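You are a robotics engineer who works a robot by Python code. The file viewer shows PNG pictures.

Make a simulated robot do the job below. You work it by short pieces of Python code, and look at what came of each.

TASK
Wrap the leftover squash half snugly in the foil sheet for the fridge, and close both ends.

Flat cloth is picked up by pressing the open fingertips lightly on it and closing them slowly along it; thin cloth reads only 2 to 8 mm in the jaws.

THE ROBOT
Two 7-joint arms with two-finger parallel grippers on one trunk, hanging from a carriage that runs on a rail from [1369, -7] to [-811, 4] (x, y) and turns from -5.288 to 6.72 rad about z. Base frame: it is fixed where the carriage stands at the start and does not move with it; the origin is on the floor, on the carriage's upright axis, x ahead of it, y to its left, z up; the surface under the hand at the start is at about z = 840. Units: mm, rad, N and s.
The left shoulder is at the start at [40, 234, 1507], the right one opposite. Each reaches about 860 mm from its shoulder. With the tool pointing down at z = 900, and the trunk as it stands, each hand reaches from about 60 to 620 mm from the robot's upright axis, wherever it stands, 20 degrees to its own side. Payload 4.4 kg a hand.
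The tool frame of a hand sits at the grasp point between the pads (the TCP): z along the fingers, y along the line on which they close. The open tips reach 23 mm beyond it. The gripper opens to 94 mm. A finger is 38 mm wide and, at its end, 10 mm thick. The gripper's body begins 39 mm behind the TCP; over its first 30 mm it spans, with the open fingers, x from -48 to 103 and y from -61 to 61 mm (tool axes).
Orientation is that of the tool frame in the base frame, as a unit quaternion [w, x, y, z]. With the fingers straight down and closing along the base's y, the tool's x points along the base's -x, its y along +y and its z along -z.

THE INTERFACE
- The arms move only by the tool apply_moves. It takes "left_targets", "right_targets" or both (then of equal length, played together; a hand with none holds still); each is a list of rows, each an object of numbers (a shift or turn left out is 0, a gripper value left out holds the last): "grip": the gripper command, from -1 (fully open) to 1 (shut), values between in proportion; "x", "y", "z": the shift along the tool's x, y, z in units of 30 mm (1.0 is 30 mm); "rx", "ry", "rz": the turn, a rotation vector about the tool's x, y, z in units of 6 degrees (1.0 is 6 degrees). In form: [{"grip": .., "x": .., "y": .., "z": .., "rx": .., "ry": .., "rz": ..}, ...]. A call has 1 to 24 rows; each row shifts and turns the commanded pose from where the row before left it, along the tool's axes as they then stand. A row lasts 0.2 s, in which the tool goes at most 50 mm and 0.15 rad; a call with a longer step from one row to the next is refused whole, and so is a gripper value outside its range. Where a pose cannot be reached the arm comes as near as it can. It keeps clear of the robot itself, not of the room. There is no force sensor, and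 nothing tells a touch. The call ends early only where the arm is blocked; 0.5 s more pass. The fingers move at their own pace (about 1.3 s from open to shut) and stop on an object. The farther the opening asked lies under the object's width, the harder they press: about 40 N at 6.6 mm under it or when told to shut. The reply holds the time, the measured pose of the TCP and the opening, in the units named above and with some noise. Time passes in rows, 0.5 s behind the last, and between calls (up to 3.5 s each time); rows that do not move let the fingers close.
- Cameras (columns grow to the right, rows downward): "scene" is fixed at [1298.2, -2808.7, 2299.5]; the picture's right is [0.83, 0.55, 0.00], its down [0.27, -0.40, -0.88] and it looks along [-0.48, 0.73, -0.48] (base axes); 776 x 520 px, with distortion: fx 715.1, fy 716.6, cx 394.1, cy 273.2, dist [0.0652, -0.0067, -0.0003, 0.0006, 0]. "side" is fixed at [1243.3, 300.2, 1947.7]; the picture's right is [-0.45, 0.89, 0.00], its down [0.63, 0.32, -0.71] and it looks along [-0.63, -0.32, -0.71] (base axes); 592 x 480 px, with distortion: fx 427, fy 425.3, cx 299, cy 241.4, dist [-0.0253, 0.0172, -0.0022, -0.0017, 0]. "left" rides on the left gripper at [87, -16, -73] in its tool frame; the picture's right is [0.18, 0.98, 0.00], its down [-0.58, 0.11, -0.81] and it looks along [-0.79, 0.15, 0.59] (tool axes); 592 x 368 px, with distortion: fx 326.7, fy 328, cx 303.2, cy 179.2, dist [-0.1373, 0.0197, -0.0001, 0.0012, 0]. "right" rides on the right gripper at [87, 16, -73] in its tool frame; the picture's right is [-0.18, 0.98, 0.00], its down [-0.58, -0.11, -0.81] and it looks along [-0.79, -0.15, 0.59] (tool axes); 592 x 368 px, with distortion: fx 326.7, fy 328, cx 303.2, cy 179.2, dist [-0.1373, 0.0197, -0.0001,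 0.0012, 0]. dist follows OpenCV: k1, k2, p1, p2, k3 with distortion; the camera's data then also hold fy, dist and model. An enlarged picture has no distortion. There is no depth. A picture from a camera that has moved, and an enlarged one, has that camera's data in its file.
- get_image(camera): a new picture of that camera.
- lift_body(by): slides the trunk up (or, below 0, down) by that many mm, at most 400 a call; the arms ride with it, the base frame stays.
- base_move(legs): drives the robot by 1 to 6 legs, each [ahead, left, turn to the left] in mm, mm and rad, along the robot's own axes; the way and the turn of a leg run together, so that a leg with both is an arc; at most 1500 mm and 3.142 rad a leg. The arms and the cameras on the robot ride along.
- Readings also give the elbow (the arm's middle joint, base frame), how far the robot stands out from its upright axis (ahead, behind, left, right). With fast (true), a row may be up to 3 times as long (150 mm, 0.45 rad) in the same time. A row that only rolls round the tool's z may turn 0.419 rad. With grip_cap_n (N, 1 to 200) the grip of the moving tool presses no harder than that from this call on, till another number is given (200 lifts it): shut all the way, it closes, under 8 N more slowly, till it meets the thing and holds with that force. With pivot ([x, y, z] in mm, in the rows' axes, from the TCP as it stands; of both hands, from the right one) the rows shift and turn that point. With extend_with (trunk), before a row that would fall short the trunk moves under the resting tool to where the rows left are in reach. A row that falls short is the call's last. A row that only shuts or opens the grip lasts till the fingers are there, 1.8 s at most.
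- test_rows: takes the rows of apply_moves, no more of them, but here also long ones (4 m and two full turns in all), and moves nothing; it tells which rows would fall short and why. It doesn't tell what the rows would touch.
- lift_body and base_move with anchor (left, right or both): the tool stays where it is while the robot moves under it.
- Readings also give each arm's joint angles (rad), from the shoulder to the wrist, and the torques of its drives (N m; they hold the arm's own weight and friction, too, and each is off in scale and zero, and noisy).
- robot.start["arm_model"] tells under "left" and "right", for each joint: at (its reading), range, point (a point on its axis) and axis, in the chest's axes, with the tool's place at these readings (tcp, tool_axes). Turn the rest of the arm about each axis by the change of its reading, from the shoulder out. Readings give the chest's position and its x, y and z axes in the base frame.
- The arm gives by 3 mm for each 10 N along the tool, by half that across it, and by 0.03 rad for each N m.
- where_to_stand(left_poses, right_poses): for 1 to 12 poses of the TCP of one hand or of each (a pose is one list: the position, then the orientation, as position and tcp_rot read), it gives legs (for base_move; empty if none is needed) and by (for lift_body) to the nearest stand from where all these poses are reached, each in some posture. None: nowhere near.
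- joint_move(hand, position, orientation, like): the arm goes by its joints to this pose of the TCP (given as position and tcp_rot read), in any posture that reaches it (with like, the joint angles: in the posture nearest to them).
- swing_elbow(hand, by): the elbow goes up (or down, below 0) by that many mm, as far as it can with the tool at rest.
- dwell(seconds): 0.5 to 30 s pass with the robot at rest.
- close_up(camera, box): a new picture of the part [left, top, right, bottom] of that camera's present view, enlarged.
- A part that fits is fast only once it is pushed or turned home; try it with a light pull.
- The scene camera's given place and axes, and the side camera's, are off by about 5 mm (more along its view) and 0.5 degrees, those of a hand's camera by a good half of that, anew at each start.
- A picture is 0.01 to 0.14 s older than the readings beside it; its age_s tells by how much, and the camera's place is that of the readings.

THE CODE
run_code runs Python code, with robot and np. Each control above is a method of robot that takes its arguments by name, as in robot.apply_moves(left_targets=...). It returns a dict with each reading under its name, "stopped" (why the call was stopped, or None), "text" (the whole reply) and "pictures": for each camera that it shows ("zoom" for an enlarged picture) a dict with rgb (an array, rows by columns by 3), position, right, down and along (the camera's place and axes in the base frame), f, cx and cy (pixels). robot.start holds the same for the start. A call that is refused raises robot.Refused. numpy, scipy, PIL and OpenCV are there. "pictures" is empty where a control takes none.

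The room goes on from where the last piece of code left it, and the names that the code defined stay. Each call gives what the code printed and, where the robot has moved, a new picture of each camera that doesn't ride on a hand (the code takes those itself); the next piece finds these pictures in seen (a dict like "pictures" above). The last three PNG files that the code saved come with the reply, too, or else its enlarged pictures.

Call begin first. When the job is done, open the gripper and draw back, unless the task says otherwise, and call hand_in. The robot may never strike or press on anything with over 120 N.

Request:
begin()

```text
The code runs in /workdir/runs/start0.
time_s: 0.0
left_position: [253.9, 282.0, 1115.2]
left_tcp_rot: [0.0, 0.0, 1.0, 0.001]
left_grip_width: 94.0
left_joint angles: [-0.307, 0.527, -0.134, 2.388, 0.482, -1.93, 0.496]
left_joint torques: [2.78, 6.57, 3.05, 6.97, 0.06, 0.07, 0.03]
left_elbow: [-29.6, 418.0, 1188.1]
right_position: [540.6, 21.5, 1153.9]
right_tcp_rot: [0.0, 0.0, 1.0, 0.0]
right_grip_width: 94.1
right_joint angles: [1.051, 0.14, -1.323, 1.309, 1.033, -1.585, 1.101]
right_joint torques: [20.89, -1.68, 6.45, 4.67, 0.04, 0.18, 0.0]
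right_elbow: [369.7, -258.5, 1331.5]
trunk travel left (down, up): [-644.0, 126.0]
robot x, y, heading: [-0.0, 0.3, 0.001]
stands out: [593.0, 108.0, 494.0, 332.0]
chest position: [-0.3, 0.0, 1507.2]
chest axes: [[1.0, 0.0, 0.0], [0.0, 1.0, 0.0], [0.0, 0.0, 1.0]]
at 0 s; pictures: scene, side
```

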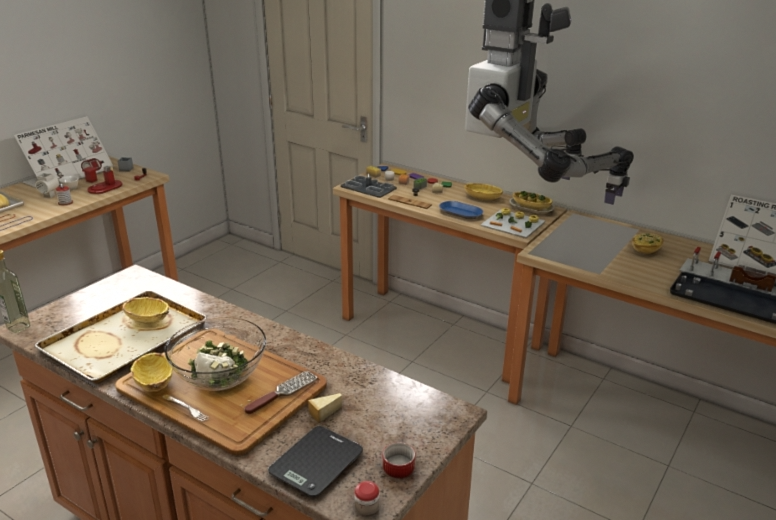

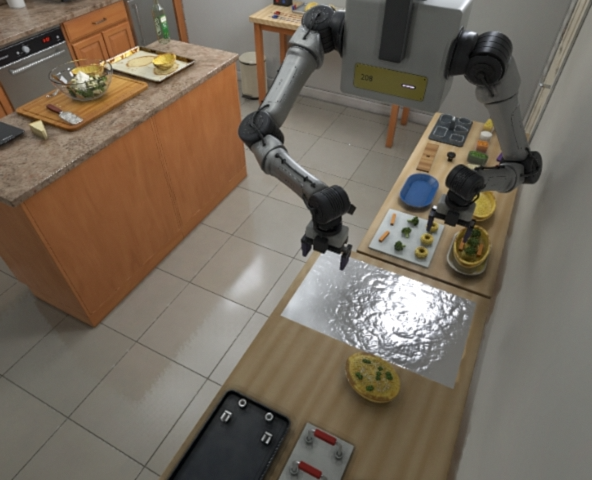

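```python
from PIL import Image
import json
print({k:(v if k not in('pictures','text') else None) for k,v in robot.start.items()})
def save(p,name):
    Image.fromarray(np.asarray(p['rgb']).astype(np.uint8)).save(name)
z=robot.close_up(camera='side',box=[270,230,500,420]); save(z['pictures']['zoom'],'a.png')
l=robot.get_image(camera='left'); save(l['pictures']['left'],'b.png')
r=robot.get_image(camera='right'); save(r['pictures']['right'],'c.png')
print({k:v for k,v in z['pictures']['zoom'].items() if k!='rgb'})
print({k:v for k,v in l['pictures']['left'].items() if k!='rgb'})
```

```text
{'stopped': None, 'text': None, 'time_s': 0.0, 'left_position': [253.9, 282.0, 1115.2], 'left_tcp_rot': [0.0, 0.0, 1.0, 0.001], 'left_grip_width': 94.0, 'left_joint angles': [-0.307, 0.527, -0.134, 2.388, 0.482, -1.93, 0.496], 'left_joint torques': [2.78, 6.57, 3.05, 6.97, 0.06, 0.07, 0.03], 'left_elbow': [-29.6, 418.0, 1188.1], 'right_position': [540.6, 21.5, 1153.9], 'right_tcp_rot': [0.0, 0.0, 1.0, 0.0], 'right_grip_width': 94.1, 'right_joint angles': [1.051, 0.14, -1.323, 1.309, 1.033, -1.585, 1.101], 'right_joint torques': [20.89, -1.68, 6.45, 4.67, 0.04, 0.18, 0.0], 'right_elbow': [369.7, -258.5, 1331.5], 'trunk travel left (down, up)': [-644.0, 126.0], 'robot x, y, heading': [-0.0, 0.3, 0.001], 'stands out': [593.0, 108.0, 494.0, 332.0], 'chest position': [-0.3, 0.0, 1507.2], 'chest axes': [[1.0, 0.0, 0.0], [0.0, 1.0, 0.0], [0.0, 0.0, 1.0]], 'pictures': None, 'arm_model': {'left': {'at': [-0.3077, 0.52657, -0.13422, 2.38796, 0.48241, -1.93033, 0.49637], 'range': [[-1.15192, 2.96706], [-0.40143, 2.56563], [-2.56563, 2.56563], [0.03491, 2.51327], [-2.86234, 2.86234], [-2.00713, 2.00713], [-3.00197, 3.00197]], 'point': [[40.0, 161.4, 0.0], [40.0, 234.3, 0.0], [10.6, 290.8, -92.6],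 [-29.1, 419.0, -319.9], [72.1, 380.6, -309.2], [254.3, 282.0, -231.4], [254.3, 282.0, -286.4]], 'axis': [[0.0, -1.0, 0.0], [0.9531, 0.0, -0.3028], [0.2618, -0.5026, 0.8239], [-0.2784, -0.8567, -0.4342], [-0.8233, 0.4457, -0.3516], [-0.4761, -0.8794, 0.0001], [0.0002, 0.0, 1.0]], 'slides': [False, False, False, False, False, False, False], 'tcp': [254.3, 282.0, -393.4], 'tool_axes': [[-1.0, -0.0001, 0.0002], [-0.0001, 1.0, 0.0], [-0.0002, 0.0, -1.0]]}, 'right': {'at': [1.05086, 0.1398, -1.32261, 1.30935, 1.03236, -1.58546, 1.10078], 'range': [[-1.15192, 2.96706], [-0.40143, 2.56563], [-2.56563, 2.56563], [0.03491, 2.51327], [-2.86234, 2.86234], [-2.00713, 2.00713], [-3.00197, 3.00197]], 'point': [[40.0, -161.4, 0.0], [40.0, -234.4, 0.0], [136.6, -250.0, -55.2], [369.3, -256.5, -179.6], [440.6, -175.7, -194.2], [540.9, 21.6, -191.1], [540.9, 21.6, -246.1]], 'axis': [[0.0, -1.0, 0.0], [-0.4967, 0.0, -0.8679], [0.8594, -0.1394, -0.4919], [0.4518, -0.2432, 0.8583], [0.4533, 0.8912, 0.0139], [0.8913, -0.4534, -0.0003], [-0.0006, -0.0006, -1.0]], 'slides': [False, False, False, False, False, False, False], 'tcp': [540.8, 21.5, -353.1], 'tool_axes': [[-1.0, 0.0006, 0.0006], [0.0006, 1.0, -0.0006], [-0.0006, -0.0006, -1.0]]}}}
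{'position': array([1243.3,  300.2, 1947.7]), 'right': array([-0.4483,  0.8939,  0.    ]), 'down': array([ 0.6318,  0.3169, -0.7074]), 'along': array([-0.6324, -0.3172, -0.7068]), 'f': 1067.1, 'cx': 77.8, 'cy': 28.5, 'age_s': 0.072}
{'position': array([ 166. ,  265.9, 1186.4]), 'right': array([-1.854e-01,  9.827e-01, -4.000e-04]), 'down': array([0.5816, 0.1101, 0.8061]), 'along': array([ 0.7922,  0.1492, -0.5919]), 'f': 326.7, 'cx': 303.2, 'cy': 179.2, 'fy': 328.0, 'dist': array([-1.373e-01,  1.970e-02, -1.000e-04,  1.200e-03,  0.000e+00]), 'model': 'radial', 'age_s': 0.039}
at 0 s; pictures: a.png, b.png, c.png
```

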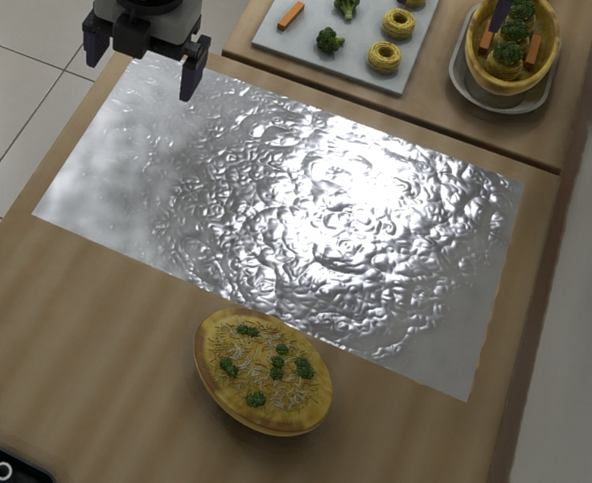

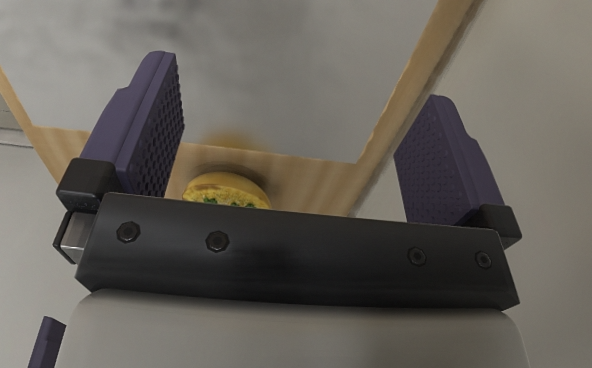

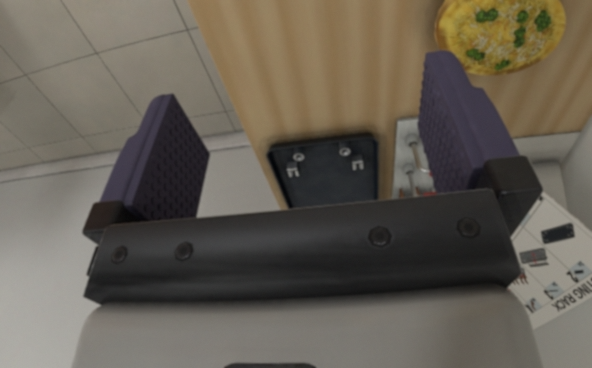

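```python
import cv2
from scipy.spatial.transform import Rotation as R
def ray(p,u,v):
    fx=p['f']; fy=p.get('fy',fx)
    if 'dist' in p and p['dist'] is not None:
        K=np.array([[fx,0,p['cx']],[0,fy,p['cy']],[0,0,1.]])
        x,y=cv2.undistortPointsIter(np.array([[[u,v]]],float),K,np.array(p['dist'],float),None,None,(3,50,1e-9))[0,0]
    else:
        x=(u-p['cx'])/fx; y=(v-p['cy'])/fy
    d=np.array(p['along'])+x*np.array(p['right'])+y*np.array(p['down'])
    return np.array(p['position'],float),d/np.linalg.norm(d)
def onz(p,u,v,z):
    o,d=ray(p,u,v); t=(z-o[2])/d[2]; return (o+t*d).round(1)
def proj(p,P):
    P=np.array(P,float)-np.array(p['position'])
    x=P@np.array(p['right']);y=P@np.array(p['down']);w=P@np.array(p['along'])
    x/=w;y/=w
    if 'dist' in p and p['dist'] is not None:
        k1,k2,p1,p2,k3=p['dist'];r2=x*x+y*y;s=1+k1*r2+k2*r2*r2+k3*r2**3
        x,y=x*s+2*p1*x*y+p2*(r2+2*x*x),y*s+p1*(r2+2*y*y)+2*p2*x*y
    return np.array([p['cx']+p['f']*x,p['cy']+p.get('fy',p['f'])*y])
def tri(obs):
    A=np.zeros((3,3));b=np.zeros(3)
    for p,u,v in obs:
        o,d=ray(p,u,v);M=np.eye(3)-np.outer(d,d);A+=M;b+=M@o
    X=np.linalg.solve(A,b)
    return X.round(1),[round(float(np.linalg.norm(np.cross(X-ray(*ob)[0],ray(*ob)[1]))),1) for ob in obs]
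zp=z['pictures']['zoom']
for uv in [(32,214),(467,401),(523,184),(143,50)]: print(uv,onz(zp,*uv,840))
for uv in [(262,372),(205,320),(325,420),(215,400),(305,345)]: print(uv,onz(zp,*uv,890))
lp=l['pictures']['left'];rp=r['pictures']['right']
print(onz(lp,358,163,840),onz(lp,32,126,840))
print(tri([(zp,467,401),(lp,358,163)]),tri([(zp,32,214),(lp,32,126)]))
print(tri([(zp,256,398),(rp,475,55)]))
z2=robot.close_up(camera='scene',box=[500,170,700,300]); save(z2['pictures']['zoom'],'a.png')
z3=robot.close_up(camera='side',box=[325,335,425,415]); save(z3['pictures']['zoom'],'b.png')
z4=robot.close_up(camera='scene',box=[605,210,695,270]); save(z4['pictures']['zoom'],'c.png')
```

```text
(32, 214) [ 571.4 -100.9  840. ]
(467, 401) [575.1 438.9 840. ]
(523, 184) [248.5 439.6 840. ]
(143, 50) [249.3 -93.4 840. ]
(262, 372) [670.1 231.3 890. ]
(205, 320) [640.1 154.4 890. ]
(325, 420) [691.1 306.9 890. ]
(215, 400) [721.6 198.2 890. ]
(305, 345) [619.7 262.3 890. ]
[567.3 435.4 840. ] [ 569.2 -104.3  840. ]
(array([572.7, 438.6, 835.5]), [0.9, 0.9]) (array([ 569.8, -102.9,  839.1]), [1.7, 1.7])
(array([701.3, 222.2, 878.5]), [14.1, 14.1])
at 0 s; pictures: a.png, b.png, c.png
```

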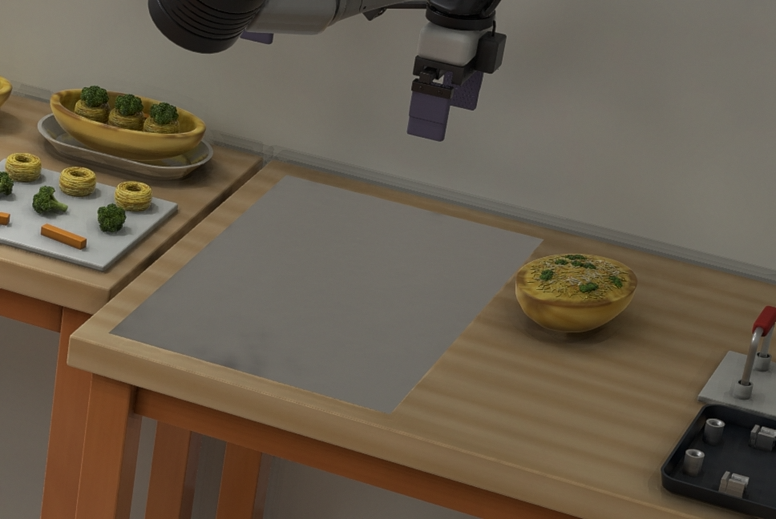

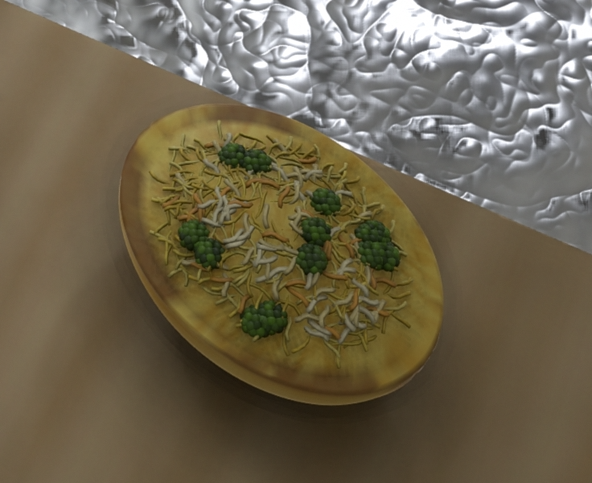

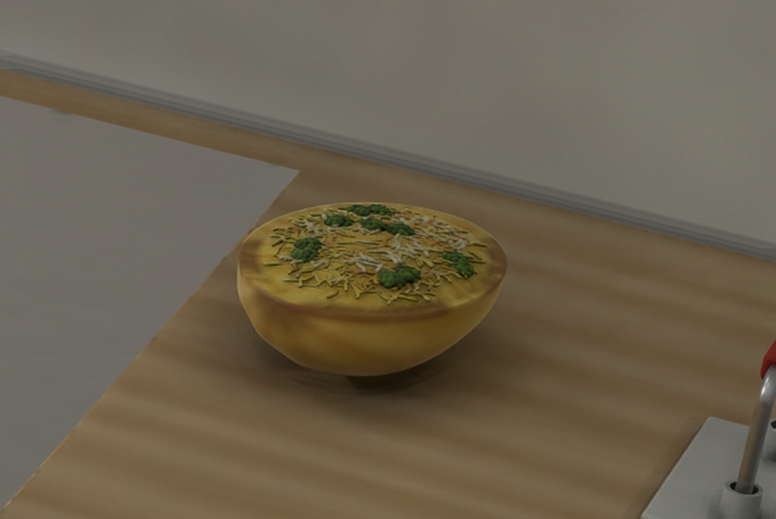

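```python
from scipy.optimize import least_squares
p3=z3['pictures']['zoom'];p4=z4['pictures']['zoom']
rim3=[(121,190),(130,148),(160,118),(210,104),(270,112),(330,139),(390,193),(430,255),(443,310),(432,353),(395,386),(340,396),(280,383),(220,350),(170,300),(135,240)]
rim4=[(238,257),(250,235),(290,214),(350,203),(420,207),(475,224),(503,248),(506,270),(490,296),(440,316),(380,322),(310,316),(260,293)]
def ell(par,n=200):
    cx,cy,cz,a,b,th=par;t=np.linspace(0,2*np.pi,n)
    return np.c_[cx+a*np.cos(t)*np.cos(th)-b*np.sin(t)*np.sin(th),cy+a*np.cos(t)*np.sin(th)+b*np.sin(t)*np.cos(th),np.full(n,cz)]
def res(par):
    out=[]
    for p,rim in((p3,rim3),(p4,rim4)):
        for u,v in rim:
            P=onz(p,u,v,par[2]) if False else (lambda o,d:o+d*(par[2]-o[2])/d[2])(*ray(p,u,v))
            d=P[:2]-par[:2];c,s=np.cos(par[5]),np.sin(par[5])
            x=c*d[0]+s*d[1];y=-s*d[0]+c*d[1]
            out.append((np.hypot(x/par[3],y/par[4])-1)*60*(1 if p is p3 else .5))
    return out
s=least_squares(res,[670,230,895,80,55,1.2]);print(s.x,np.degrees(s.x[5]),np.round(s.fun,1))
for zz in (885,890,895,900,905):
  for p,rim in((p3,rim3),(p4,rim4)):
    pts=np.array([onz(p,u,v,zz)[:2] for u,v in rim],np.float32)
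    print(zz,cv2.fitEllipse(pts))
sc=z2['pictures']['zoom']
for uv in [(110,334),(392,412),(543,239),(288,178)]: print(onz(sc,*uv,838))
print('table',[onz(sc,*uv,838) for uv in [(70,337),(275,158),(400,440),(600,497),(700,263)]])
```

```text
[655.74293344 228.60368955 876.56917414  81.15635291  59.8928885
   1.2142764 ] 69.57291289567908 [ 0.7  0.5 -0.5 -1.2 -1.4 -1.1 -2.1 -1.2  0.   0.4  0.7  1.2  1.4  1.2
 -0.1 -0.7  2.1  3.   3.3  2.7  0.6 -1.5 -3.1 -3.7 -2.1 -1.  -0.5  1.
  0.8]
885 ((661.6748657226562, 229.3537139892578), (117.58568572998047, 161.77377319335938), 158.7627410888672)
885 ((653.6080932617188, 209.608642578125), (121.30465698242188, 159.79940795898438), 165.3649444580078)
890 ((664.4049682617188, 229.71067810058594), (117.08172607421875, 161.01792907714844), 158.7831268310547)
890 ((655.9085083007812, 198.952392578125), (120.89073944091797, 159.21595764160156), 165.39601135253906)
895 ((667.161376953125, 230.04019165039062), (116.4389877319336, 160.29330444335938), 158.81813049316406)
895 ((658.1776733398438, 188.27247619628906), (120.45883178710938, 158.72027587890625), 165.2993621826172)
900 ((669.8782958984375, 230.36166381835938), (115.92601013183594, 159.50340270996094), 158.78958129882812)
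900 ((660.4556274414062, 177.62054443359375), (120.02412414550781, 158.11045837402344), 165.29379272460938)
905 ((672.6329345703125, 230.6827392578125), (115.42456817626953, 158.74806213378906), 158.80242919921875)
905 ((662.7420043945312, 166.92764282226562), (119.59529113769531, 157.54225158691406), 165.3636474609375)
[ 232.5 -117.6  838. ]
[ 560.6 -119.5  838. ]
[564.8 401.5 838. ]
[241.8 403.2 838. ]
table [array([ 198. , -149.3,  838. ]), array([204.9, 453.7, 838. ]), array([ 588.5, -174.3,  838. ]), array([ 798.3, -177. ,  838. ]), array([740.3, 438. , 838. ])]
at 0 s; pictures: none, as the robot has not moved
```

```python
from scipy.spatial.transform import Slerp
sp=robot.start['pictures']['scene']; sd=robot.start['pictures']['side']
print('wall floor scene',[onz(sp,*uv,0) for uv in [(640,383),(760,421),(440,312)]])
print('side far edge',[onz(zp,*uv,838) for uv in [(560,175),(490,470)]], 'near edge',[onz(zp,*uv,838) for uv in [(0,215),(115,50)]])
print('side wall line', [onz(zp,*uv,0) for uv in [(590,140),(515,470)]],[onz(zp,*uv,838) for uv in [(590,140),(515,470)]])
S=dict(robot.start)
def q2R(q): return R.from_quat([q[1],q[2],q[3],q[0]])
def R2q(r):
    q=r.as_quat(); return [float(q[3]),float(q[0]),float(q[1]),float(q[2])]
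CMD={}
GR={'left':-1.,'right':-1.}
def meas(h): return np.array(S[h+'_position'],float),q2R(S[h+'_tcp_rot'])
def sync(hs=('left','right')):
    for h in hs: CMD[h]=meas(h)
def upd(r):
    for k,v in r.items():
        if k not in('pictures','text'): S[k]=v
    if r.get('stopped'): print('STOPPED',r['stopped'])
    return r
sync()
def frame(z,y=None,x=None):
    z=np.array(z,float);z/=np.linalg.norm(z)
    if y is not None:
        y=np.array(y,float);y-=z*(y@z);y/=np.linalg.norm(y);x=np.cross(y,z)
    else:
        x=np.array(x,float);x-=z*(x@z);x/=np.linalg.norm(x);y=np.cross(z,x)
    return R.from_matrix(np.c_[x,y,z])
def w2g(w): return float(np.clip(1-2*w/94.,-1,1))
def mkrows(paths,step=25,astep=0.13):
    # paths: {hand:[(p,R,grip or None),...]} equal length
    hs=list(paths);n=len(paths[hs[0]]);cur={h:CMD[h] for h in hs};rows={h:[] for h in hs};poses={h:[] for h in hs};g={h:GR[h] for h in hs}
    for i in range(n):
        k=1;tg={}
        for h in hs:
            w=paths[h][i];p=cur[h][0] if w[0] is None else np.array(w[0],float);r=cur[h][1] if len(w)<2 or w[1] is None else w[1]
            gg=g[h] if len(w)<3 or w[2] is None else w[2]
            tg[h]=(p,r,gg)
            k=max(k,int(np.ceil(np.linalg.norm(p-cur[h][0])/step-1e-6)),int(np.ceil((cur[h][1].inv()*r).magnitude()/astep-1e-6)))
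            if len(w)>3: k=max(k,w[3])
        for h in hs:
            p0,r0=cur[h];p1,r1,g1=tg[h];rv=(r0.inv()*r1).as_rotvec();pp,rp_=p0,r0
            for j in range(1,k+1):
                pn=p0+(p1-p0)*j/k;rn=r0*R.from_rotvec(rv*j/k)
                d=rp_.inv().apply(pn-pp)/30;a=np.degrees((rp_.inv()*rn).as_rotvec())/6
                gj=g[h]+(g1-g[h])*j/k
                rows[h].append(dict(grip=float(gj),x=float(d[0]),y=float(d[1]),z=float(d[2]),rx=float(a[0]),ry=float(a[1]),rz=float(a[2])))
                poses[h].append((pn,rn,gj));pp,rp_=pn,rn
            cur[h]=(p1,r1);g[h]=g1
    return rows,poses
def status():
    for h in('left','right'):
        p,r=meas(h)
        print(h,p,'err',(p-CMD[h][0]).round(1),'ang',round(np.degrees((CMD[h][1].inv()*r).magnitude()),1),'w',S[h+'_grip_width'],'elb',S[h+'_elbow'],'q',np.round(S[h+'_joint angles'],2))
LAST={}
def go(L=None,Rt=None,step=25,astep=0.13,test=False,quiet=False,**kw):
    paths={}
    if L is not None: paths['left']=L
    if Rt is not None: paths['right']=Rt
    rows,poses=mkrows(paths,step,astep);hs=list(paths);n=len(rows[hs[0]])
    for a in range(0,n,24):
        args={h+'_targets':rows[h][a:a+24] for h in hs}
        r=upd(robot.apply_moves(**args,**kw));LAST['r']=r
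        for h in hs:
            p,rr,g=poses[h][min(a+24,n)-1];CMD[h]=(p,rr);GR[h]=g
        bad=r.get('stopped') or any(np.linalg.norm(meas(h)[0]-CMD[h][0])>15 for h in hs)
        if bad:
            print('ABORT at rows',a,'of',n,r['text'][:600]);status();sync(hs);return False
    if not quiet: status()
    return True
def test(L=None,Rt=None):
    paths={}
    if L is not None: paths['left']=L
    if Rt is not None: paths['right']=Rt
    rows,poses=mkrows(paths,1e5,1e5)
    r=robot.test_rows(**{h+'_targets':rows[h] for h in paths});print(r['text'])
def snap(cam,name=None,box=None):
    if box is None: p=robot.get_image(camera=cam)['pictures'][cam]
    else: p=robot.close_up(camera=cam,box=box)['pictures']['zoom']
    if name: save(p,name)
    return p
test(Rt=[([254,-282,1115],None)])
```

```text
wall floor scene [array([705.9, 397.2,   0. ]), array([1262. ,  420.7,    0. ]), array([-504.4,  424.4,    0. ])]
side far edge [array([210.5, 480. , 838. ]), array([639.1, 477. , 838. ])] near edge [array([ 589.5, -136.7,  838. ]), array([ 265.6, -130.2,  838. ])]
side wall line [array([-706.5,  661.9,   -0. ]), array([162.4, 651.3,  -0. ])] [array([132.4, 506.3, 838. ]), array([627.5, 500.2, 838. ])]
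every row is in reach
at 0 s; pictures: scene, side
```

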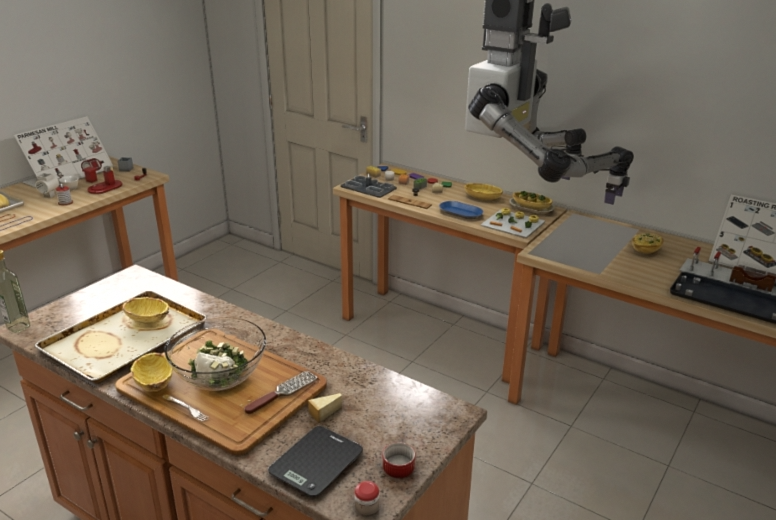

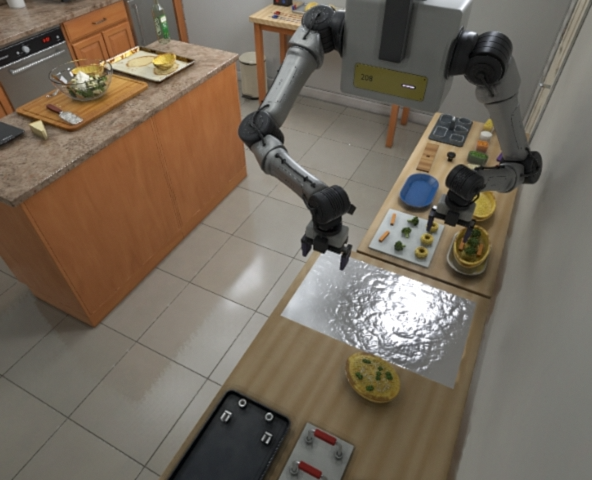

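```python
D0=frame([0,0,-1],y=[0,1,0])
go(L=[([290,170,1115],D0)],Rt=[([290,-170,1115],D0)],step=35)
print(S['stands out'],S['chest position'])
```

```text
left [ 290.1  169.8 1114.9] err [ 0.1 -0.2 -0.1] ang 0.1 w 94.0 elb [79.0, 401.4, 1171.1] q [ 0.05  0.51 -0.63  2.3   0.48 -1.98  0.88]
right [ 290.1 -170.  1115.6] err [0.1 0.  0.6] ang 0.1 w 94.1 elb [221.6, -485.7, 1299.3] q [ 0.71  0.83 -1.44  2.3   0.8  -1.57  1.44]
[345.0, 94.0, 480.0, 559.0] [-0.3, 0.2, 1507.6]
at 2 s; pictures: scene, side
```

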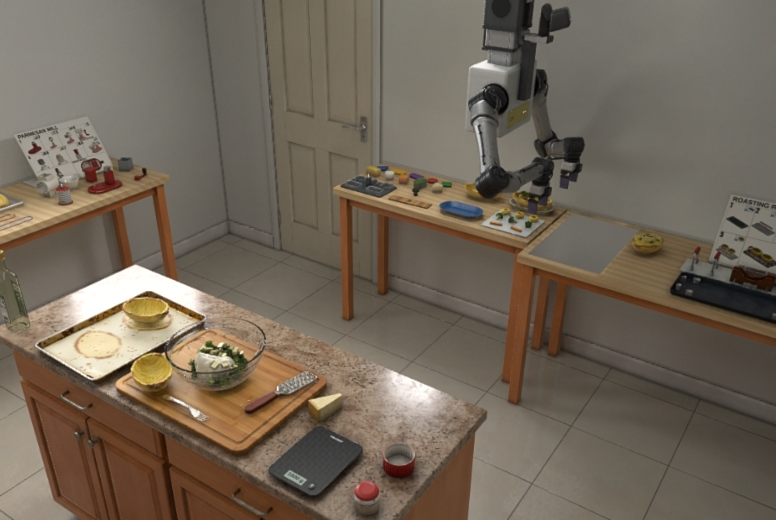

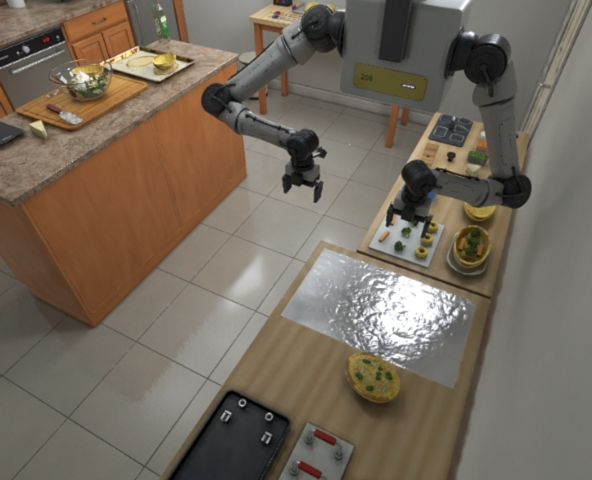

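```python
r=upd(robot.base_move(legs=[[560,0,0],[0,0,1.5708]]));print(r['text']);sync()
```

```text
time_s: 9.4
left_position: [386.1, 285.9, 1115.2]
left_tcp_rot: [0.0, 0.711, -0.703, 0.0]
left_grip_width: 94.0
left_joint angles: [0.049, 0.506, -0.628, 2.297, 0.476, -1.979, 0.88]
left_joint torques: [6.78, 3.72, 3.04, 6.98, 0.0, 0.03, 0.04]
left_elbow: [159.9, 74.3, 1176.8]
right_position: [724.6, 287.8, 1115.0]
right_tcp_rot: [0.001, 0.711, -0.703, 0.0]
right_grip_width: 94.1
right_joint angles: [0.707, 0.826, -1.435, 2.3, 0.805, -1.569, 1.435]
right_joint torques: [11.4, 4.89, 4.02, 5.76, 0.06, 0.21, -0.06]
right_elbow: [1046.3, 226.4, 1300.5]
trunk travel left (down, up): [-645.0, 125.0]
robot x, y, heading: [563.1, -1.7, 1.585]
stands out: [345.0, 94.0, 479.0, 559.0]
chest position: [560.7, -3.2, 1507.0]
chest axes: [[-0.0116, 0.9999, 0.0], [-0.9999, -0.0116, 0.0002], [0.0002, 0.0, 1.0]]
at 9 s; pictures: scene, side
```

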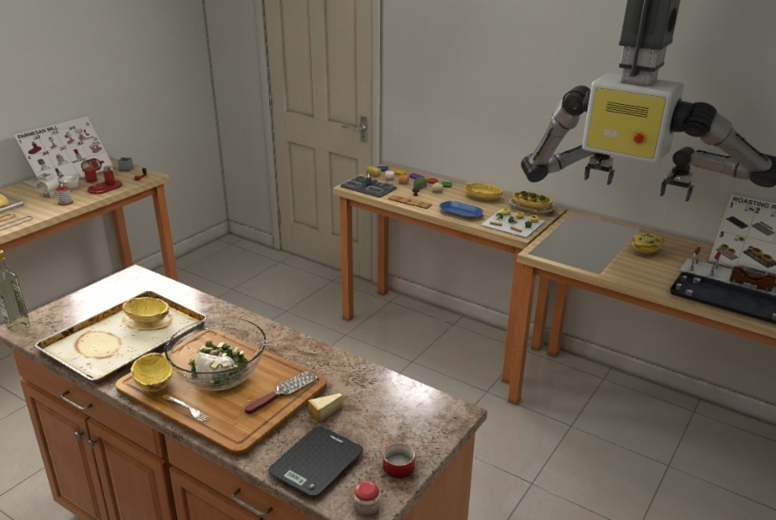

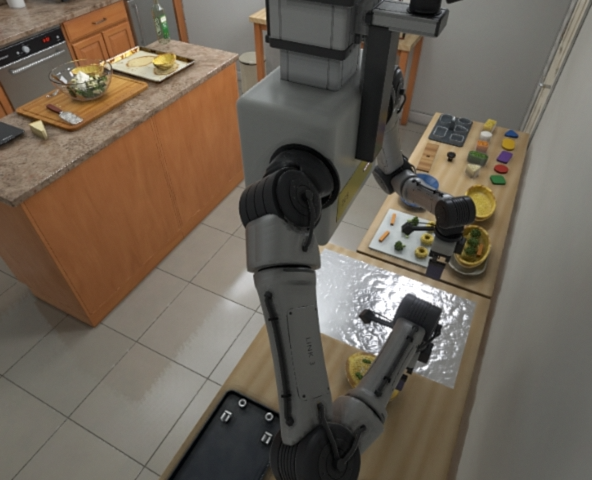

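```python
DN=frame([0,0,-1],x=[0,-1,0])
go(L=[([340,230,1080],DN)],Rt=[([690,165,1030],DN)],step=30)
pA=snap('right','a.png')
go(Rt=[([680,225,1020],R.from_euler('x',-30,degrees=True)*DN)],step=30)
pB=snap('right','b.png')
pC=snap('left','c.png')
```

```text
left [ 341.7  230.6 1079.5] err [ 1.7  0.6 -0.5] ang 0.1 w 94.0 elb [84.1, 32.7, 1217.9] q [-0.09  0.75 -0.7   2.35  0.49 -1.72  0.96]
right [ 693.5  166.4 1029.5] err [ 3.5  1.4 -0.5] ang 0.1 w 94.1 elb [1014.3, 168.5, 1233.9] q [ 0.44  0.72 -1.64  2.27  0.4  -1.53  1.62]
left [ 341.4  230.5 1079.3] err [ 1.4  0.5 -0.7] ang 0.1 w 94.0 elb [82.7, 30.2, 1220.7] q [-0.09  0.75 -0.7   2.35  0.49 -1.72  0.96]
right [ 683.   225.4 1019.9] err [ 3.   0.4 -0.1] ang 0.3 w 94.1 elb [985.5, 218.9, 1243.4] q [ 0.57  0.63 -1.46  1.93  1.15 -1.54  1.3 ]
at 13 s; pictures: scene, side, a.png, b.png, c.png
```

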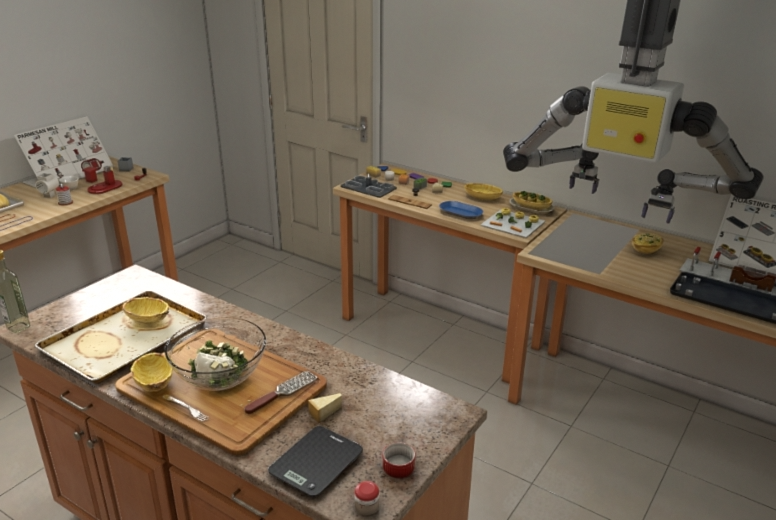

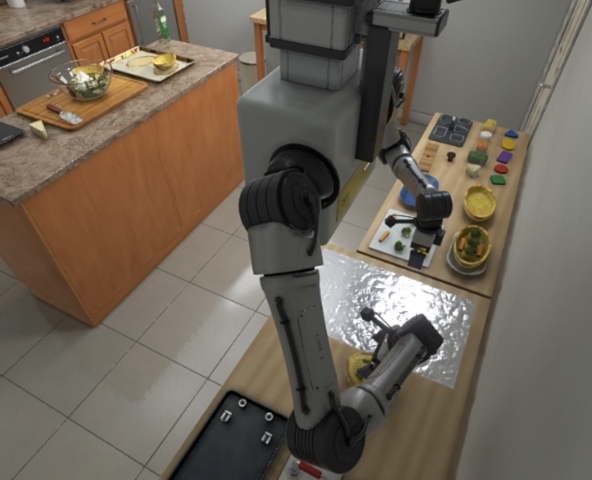

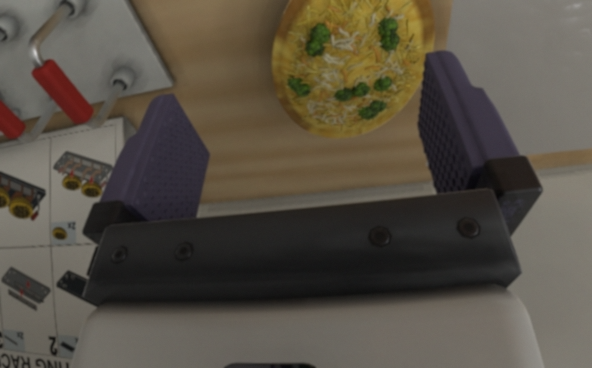

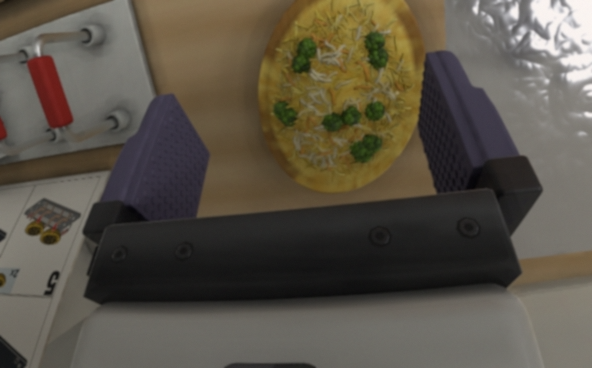

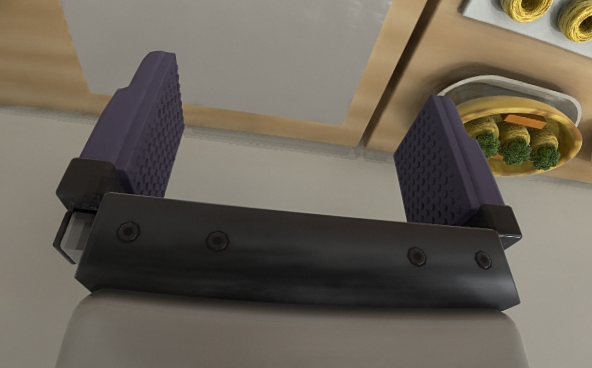

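```python
sync()
def tilt(az,th,cam='out'):
    # fingers point toward azimuth az (deg), tilted th from straight down; camera on 'out'(behind), 'in'(ahead), 'l','r'
    a=np.radians(az);t=np.radians(th);h=np.array([np.cos(a),np.sin(a),0]);zz=h*np.sin(t)+np.array([0,0,-np.cos(t)])
    up=h*np.cos(t)+np.array([0,0,np.sin(t)]);lf=np.array([-h[1],h[0],0])
    x={'out':-up,'in':up,'l':lf,'r':-lf}[cam]
    return frame(zz,x=x)
test(L=[([480,210,1000],tilt(0,0)),([510,210,935],tilt(0,35))])
go(L=[([480,210,1000],tilt(0,0)),([510,210,935],tilt(0,35))],Rt=[([780,200,1060],DN),(None,)],step=30)
pD=snap('left','a.png')
pD2=snap('left','b.png',box=[150,0,450,186])
```

```text
every row is in reach
left [510.5 209.7 935.7] err [ 0.5 -0.3  0.7] ang 0.5 w 94.0 elb [133.8, 104.4, 1192.9] q [ 0.2   0.62 -1.33  1.82  0.65 -0.7  -0.49]
right [ 780.   200.5 1061.2] err [0.  0.5 1.2] ang 0.5 w 94.1 elb [1091.5, 149.8, 1308.0] q [ 0.48  1.   -1.53  2.36  0.53 -1.4   1.46]
at 17 s; pictures: scene, side, a.png, b.png
```

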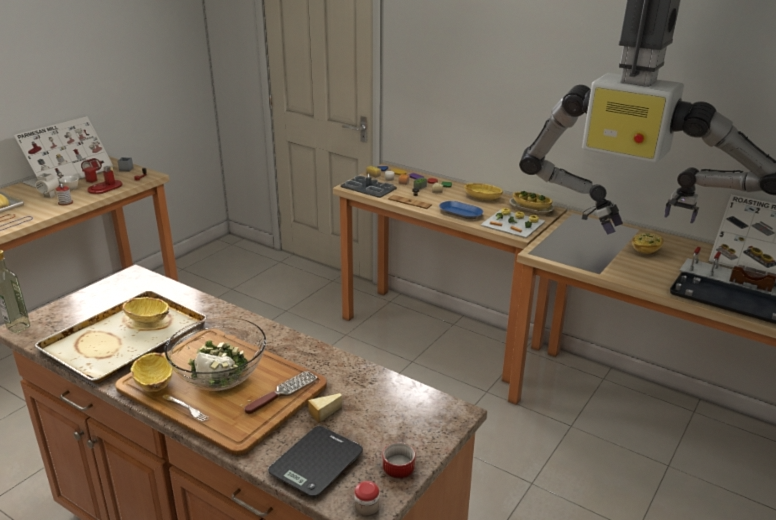

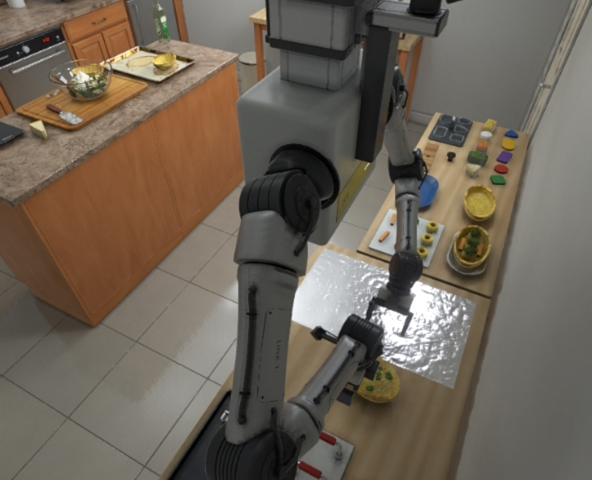

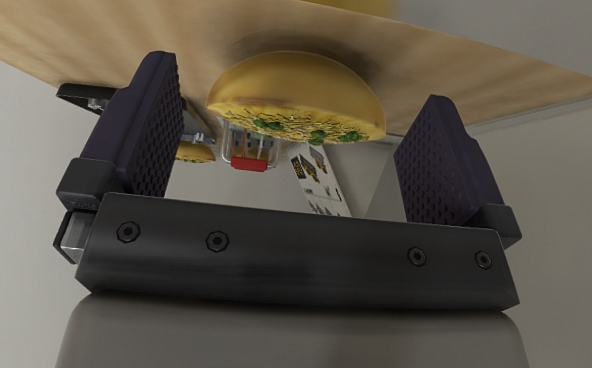

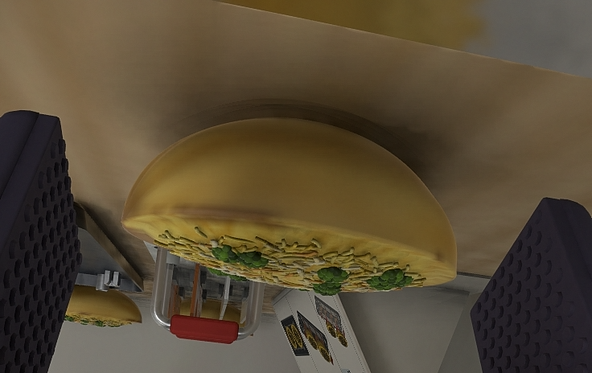

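```python
rimA=[(281,15),(274,45),(273,75),(283,105),(305,127),(340,138),(372,131),(400,113),(418,88),(434,30),(431,8)]
rimB=[(280,20),(265,55),(258,92),(262,130),(277,163),(300,184),(330,193),(362,187),(392,166),(412,138),(423,45),(412,12)]
rimD=[(122,224),(128,217),(160,214),(220,217),(280,223),(340,236),(400,251),(440,265),(456,277),(440,284)]
def res(par):
    out=[]
    E=ell(par,1500)
    for p,rim,w in((pA,rimA,1),(pB,rimB,1),(pD2,rimD,.7),(p3,rim3[:11],.1)):
        for u,v in rim:
            o,d=ray(p,u,v)
            if p is pD2:
                dist=np.linalg.norm(np.cross(E-o,d),axis=1).min();out.append(dist*w)
            else:
                P=o+d*(par[2]-o[2])/d[2];dd=P[:2]-par[:2];c,s_=np.cos(par[5]),np.sin(par[5])
                out.append((np.hypot((c*dd[0]+s_*dd[1])/par[3],(-s_*dd[0]+c*dd[1])/par[4])-1)*60*w)
    return out
s=least_squares(res,[665,230,890,80,58,1.2],diff_step=1e-4);print(s.x.round(2),np.degrees(s.x[5]),np.round(s.fun,1))
SQ=s.x.copy()
def overlay(p,pts,name,sc=2,col=(255,0,0)):
    im=cv2.resize(np.ascontiguousarray(p['rgb']).astype(np.uint8),None,fx=sc,fy=sc,interpolation=cv2.INTER_CUBIC)
    for P in pts:
        u,v=(proj(p,P)+.5)*sc-.5
        if abs(u)<5000 and abs(v)<5000: cv2.circle(im,(int(round(u)),int(round(v))),1,col,-1)
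    Image.fromarray(im).save(name)
pts=[]
for d in (0,15,30,40,48):
    k=np.sqrt(1-(d/54)**2);pts+=list(ell([SQ[0],SQ[1],SQ[2]-d,SQ[3]*k,SQ[4]*k,SQ[5]],80))
overlay(pD2,pts,'a.png');overlay(pB,ell(SQ,80),'b.png')
# table height from foil edge and corners
print(tri([(zp,467,401),(lp,358,163),(pC,90,91)]),tri([(zp,523,184),(pC,344,123)]))
print([onz(pD,u,v,zz) for zz in (836,840) for u,v in [(300,0),(450,33),(590,73)]],[onz(pB,u,v,zz) for zz in (836,840) for u,v in [(445,10)]])
```

```text
[667.99 227.11 894.15  78.36  58.99   1.31] 74.8107292992386 [ 0.4 -0.9 -0.5 -0.5 -1.3  0.1  0.9  1.9  0.2 -0.3 -0.4 -0.5 -0.5  0.7
  1.3  1.3  0.2 -0.7 -1.  -0.5 -0.1 -1.   0.   0.6  1.3  0.7  0.3  0.4
  0.4  0.6  0.7  0.2  0.4 -0.3 -0.1  0.1  0.2  0.2  0.2  0.1  0.1  0.2
  0.3  0.3]
(array([575.4, 437.2, 835.6]), [3.3, 2.2, 4.7]) (array([243.3, 439.7, 832. ]), [1.6, 1.6])
[array([577.8, 207.6, 836. ]), array([578.3, 306.8, 836. ]), array([576.5, 431.9, 836. ]), array([571.2, 207.1, 840. ]), array([571.6, 302.7, 840. ]), array([569.9, 423.2, 840. ])] [array([576.3, 178.3, 836. ]), array([577.5, 178.4, 840. ])]
at 17 s; pictures: a.png, b.png
```

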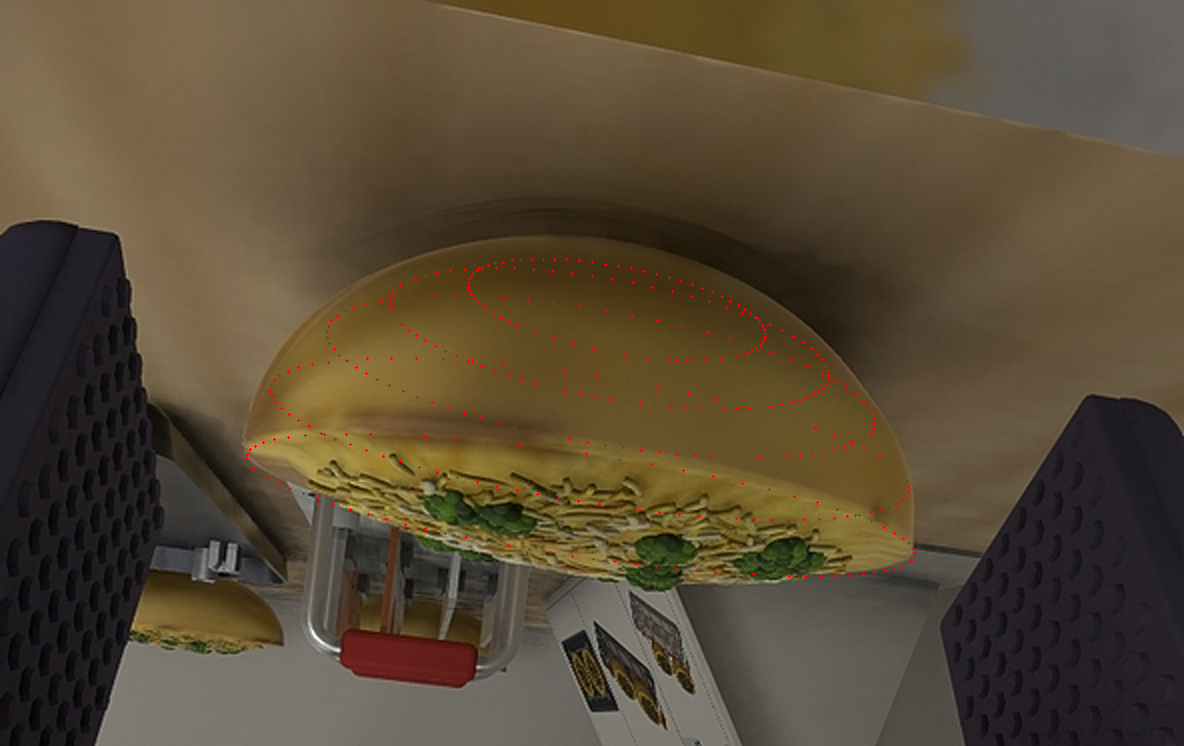

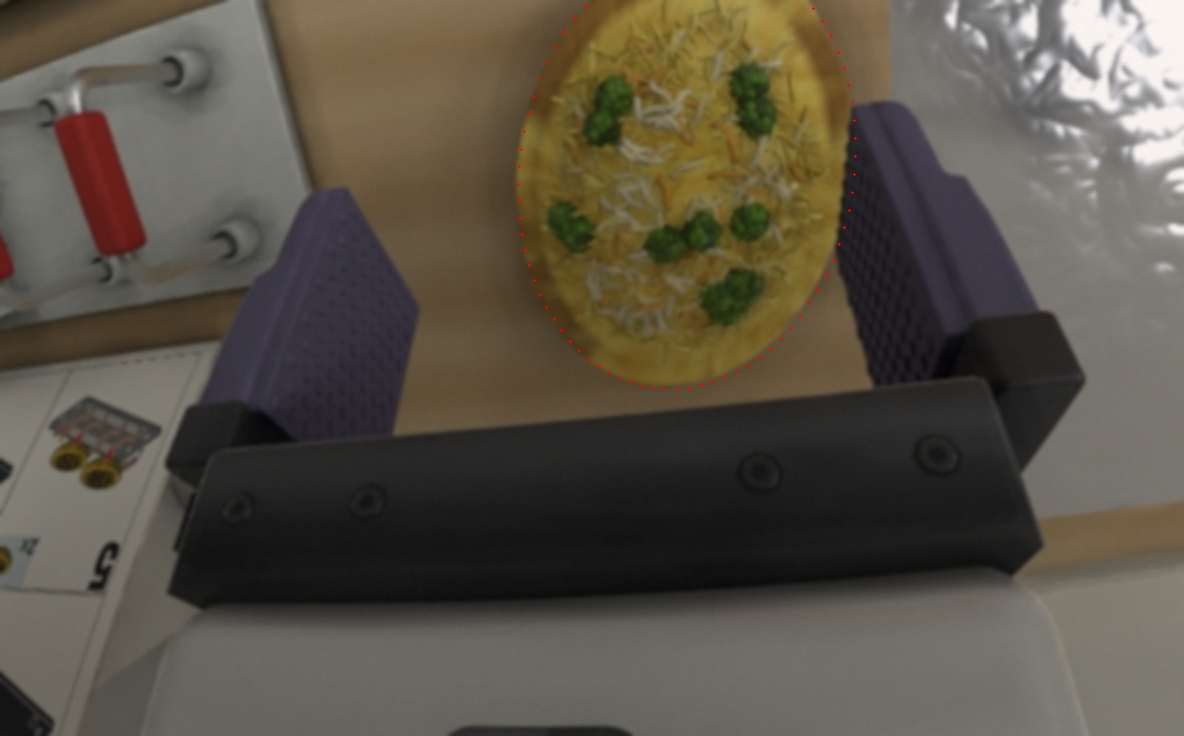

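```python
print('handle',tri([(pA,47,66),(pB,39,57)]),tri([(pA,80,118),(pB,60,124)]),tri([(sd,316,432),(pB,39,57)]),tri([(sd,335,443),(pB,60,124)]))
print('plate',onz(pA,176,86,840),onz(pB,128,0,840),onz(sd,308,422,840),onz(sd,354,447,840),'tray',onz(sd,288,422,850),onz(sd,231,392,850))
ZT=837.
yaw=72.5;TH=37
def cradle(c,yaw,d,zc,th=TH):
    # c centre xy; d distance of upper tip corner from the centre plane; zc its height
    out={}
    for h,az in(('left',yaw-90),('right',yaw+90)):
        r=tilt(az,th,'in');a=np.radians(az)
        corner=np.array([c[0]-d*np.cos(a),c[1]-d*np.sin(a),zc])
        out[h]=(corner-r.apply([19,0,23]),r)
    return out
C0=[667.5,227.5]
for d,zc in((70,960),(70,866),(46,866)):
    c=cradle(C0,yaw,d,zc);print(c['left'][0],c['right'][0])
    print(robot.where_to_stand(left_poses=[list(c['left'][0])+R2q(c['left'][1])],right_poses=[list(c['right'][0])+R2q(c['right'][1])])['text'])
r=c['right'][1];p=c['right'][0]
for q in ([-48,0,-39],[-48,0,-69],[-50,0,-162],[-19,0,23]): print(q,(p+r.apply(q)).round())
```

```text
handle (array([869.5, 159.5, 926.9]), [1.5, 1.5]) (array([879.3, 208.9, 923.4]), [1.0, 1.0]) (array([877.7, 160.3, 920.7]), [1.9, 1.9]) (array([881. , 210.8, 920. ]), [1.5, 1.5])
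plate [839.7 254.6 840. ] [841.5 123.2 840. ] [835.2 121.9 840. ] [840.4 251.6 840. ] tray [861.8  77.7 850. ] [858.7 -97.3 850. ]
[573.06693386 257.27463138 966.93413129] [761.93306614 197.72536862 966.93413129]
legs: []
by: 0.0
[573.06693386 257.27463138 872.93413129] [761.93306614 197.72536862 872.93413129]
legs: []
by: -100.0
[595.95614068 250.0576922  872.93413129] [739.04385932 204.9423078  872.93413129]
legs: []
by: -100.0
[-48, 0, -39] [798. 186. 875.]
[-48, 0, -69] [815. 181. 899.]
[-50, 0, -162] [870. 164. 972.]
[-19, 0, 23] [740. 205. 843.]
at 17 s; pictures: scene, side
```

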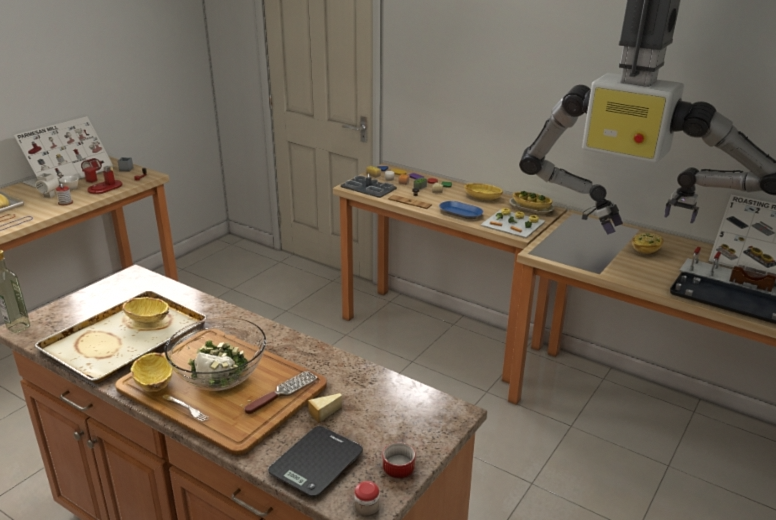

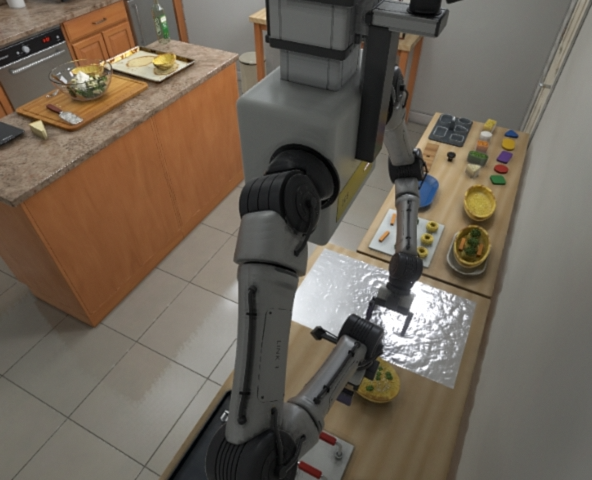

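```python
AM=robot.start['arm_model']
def fk(h,q,chest=None,axes=None):
    m=AM[h];Rm=np.eye(3);t=np.zeros(3);pts=[]
    for i in range(7):
        a=np.array(m['axis'][i]);a=a/np.linalg.norm(a);p=np.array(m['point'][i])
        pts.append(Rm@p+t)
        Ri=R.from_rotvec(a*(q[i]-m['at'][i])).as_matrix()
        t=Rm@(p-Ri@p)+t;Rm=Rm@Ri
    tcp=Rm@np.array(m['tcp'])+t;Rt=Rm@np.array(m['tool_axes']).T
    c=np.array(S['chest position'] if chest is None else chest);A=np.array(S['chest axes'] if axes is None else axes).T
    return c+A@tcp,R.from_matrix(A@Rt),[c+A@p for p in pts]
def ik(h,p,r,q0=None,chest=None,axes=None,w=0.5):
    q0=np.array(S[h+'_joint angles'] if q0 is None else q0);rg=np.array(AM[h]['range'])
    def f(q):
        P,Rr,_=fk(h,q,chest,axes);return np.r_[P-p,200*(r.inv()*Rr).as_rotvec(),w*(q-q0)]
    s=least_squares(f,np.clip(q0,rg[:,0]+.06,rg[:,1]-.06),bounds=(rg[:,0]+.05,rg[:,1]-.05))
    return s.x.round(2),round(float(np.linalg.norm(s.fun[:6])),1),fk(h,s.x,chest,axes)[2][3].round()
for h in('left','right'): print(fk(h,S[h+'_joint angles'])[0].round(1),S[h+'_position'])
go(L=[([480,210,1040],tilt(0,0)),([440,230,1090],DN)],Rt=[([780,200,1090],DN),(None,)],step=35)
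r=upd(robot.lift_body(by=-70));robot.dwell(seconds=0.5);upd(robot.dwell(seconds=0.5));sync();status()
TH=35
for h in('left','right'):
    for c in(cradle(C0,72.5,62,950,TH),cradle(C0,72.5,46,865,TH),cradle([412,169],90,46,865,TH)):
        print(h,ik(h,*c[h]))
```

```text
[510.8 209.3 935.5] [510.5, 209.7, 935.7]
[ 780.2  200.  1060.3] [780.0, 200.5, 1061.2]
left [ 438.5  230.  1089. ] err [-1.5  0.  -1. ] ang 0.2 w 94.0 elb [187.8, 44.8, 1160.5] q [-0.03  0.44 -0.81  2.32  0.3  -1.95  0.96]
right [ 780.4  202.1 1089.4] err [ 0.4  2.1 -0.6] ang 0.5 w 94.1 elb [1098.1, 154.0, 1318.5] q [ 0.51  1.03 -1.51  2.44  0.57 -1.46  1.48]
left [ 439.4  228.4 1020.2] err [0. 0. 0.] ang 0.0 w 94.0 elb [185.1, 44.6, 1089.0] q [-0.03  0.44 -0.81  2.32  0.3  -1.95  0.97]
right [ 781.4  201.  1020.3] err [0. 0. 0.] ang 0.0 w 94.1 elb [1096.2, 155.0, 1246.2] q [ 0.52  1.03 -1.52  2.44  0.57 -1.45  1.48]
left (array([-0.24, -0.12, -0.4 ,  1.9 ,  0.41, -1.69,  1.67]), 0.0, array([ 383.,  -25., 1072.]))
left (array([-0.21, -0.11, -0.41,  1.62,  0.43, -1.43,  1.59]), 0.0, array([ 378.,  -16., 1069.]))
left (array([-0.57,  0.13,  0.11,  1.9 ,  0.79, -1.43,  1.38]), 0.0, array([ 273., -140., 1109.]))
right (array([-0.27,  0.98, -0.78,  2.2 ,  0.63, -0.69,  2.76]), 0.0, array([1094.,    3., 1214.]))
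right (array([-0.27,  0.79, -0.78,  1.92,  0.7 , -0.61,  2.53]), 0.0, array([1044.,  -11., 1163.]))
right (array([-0.12,  0.25, -1.04,  1.74,  0.37, -0.95,  2.51]), 0.0, array([ 860.,   14., 1069.]))
at 23 s; pictures: scene, side
```

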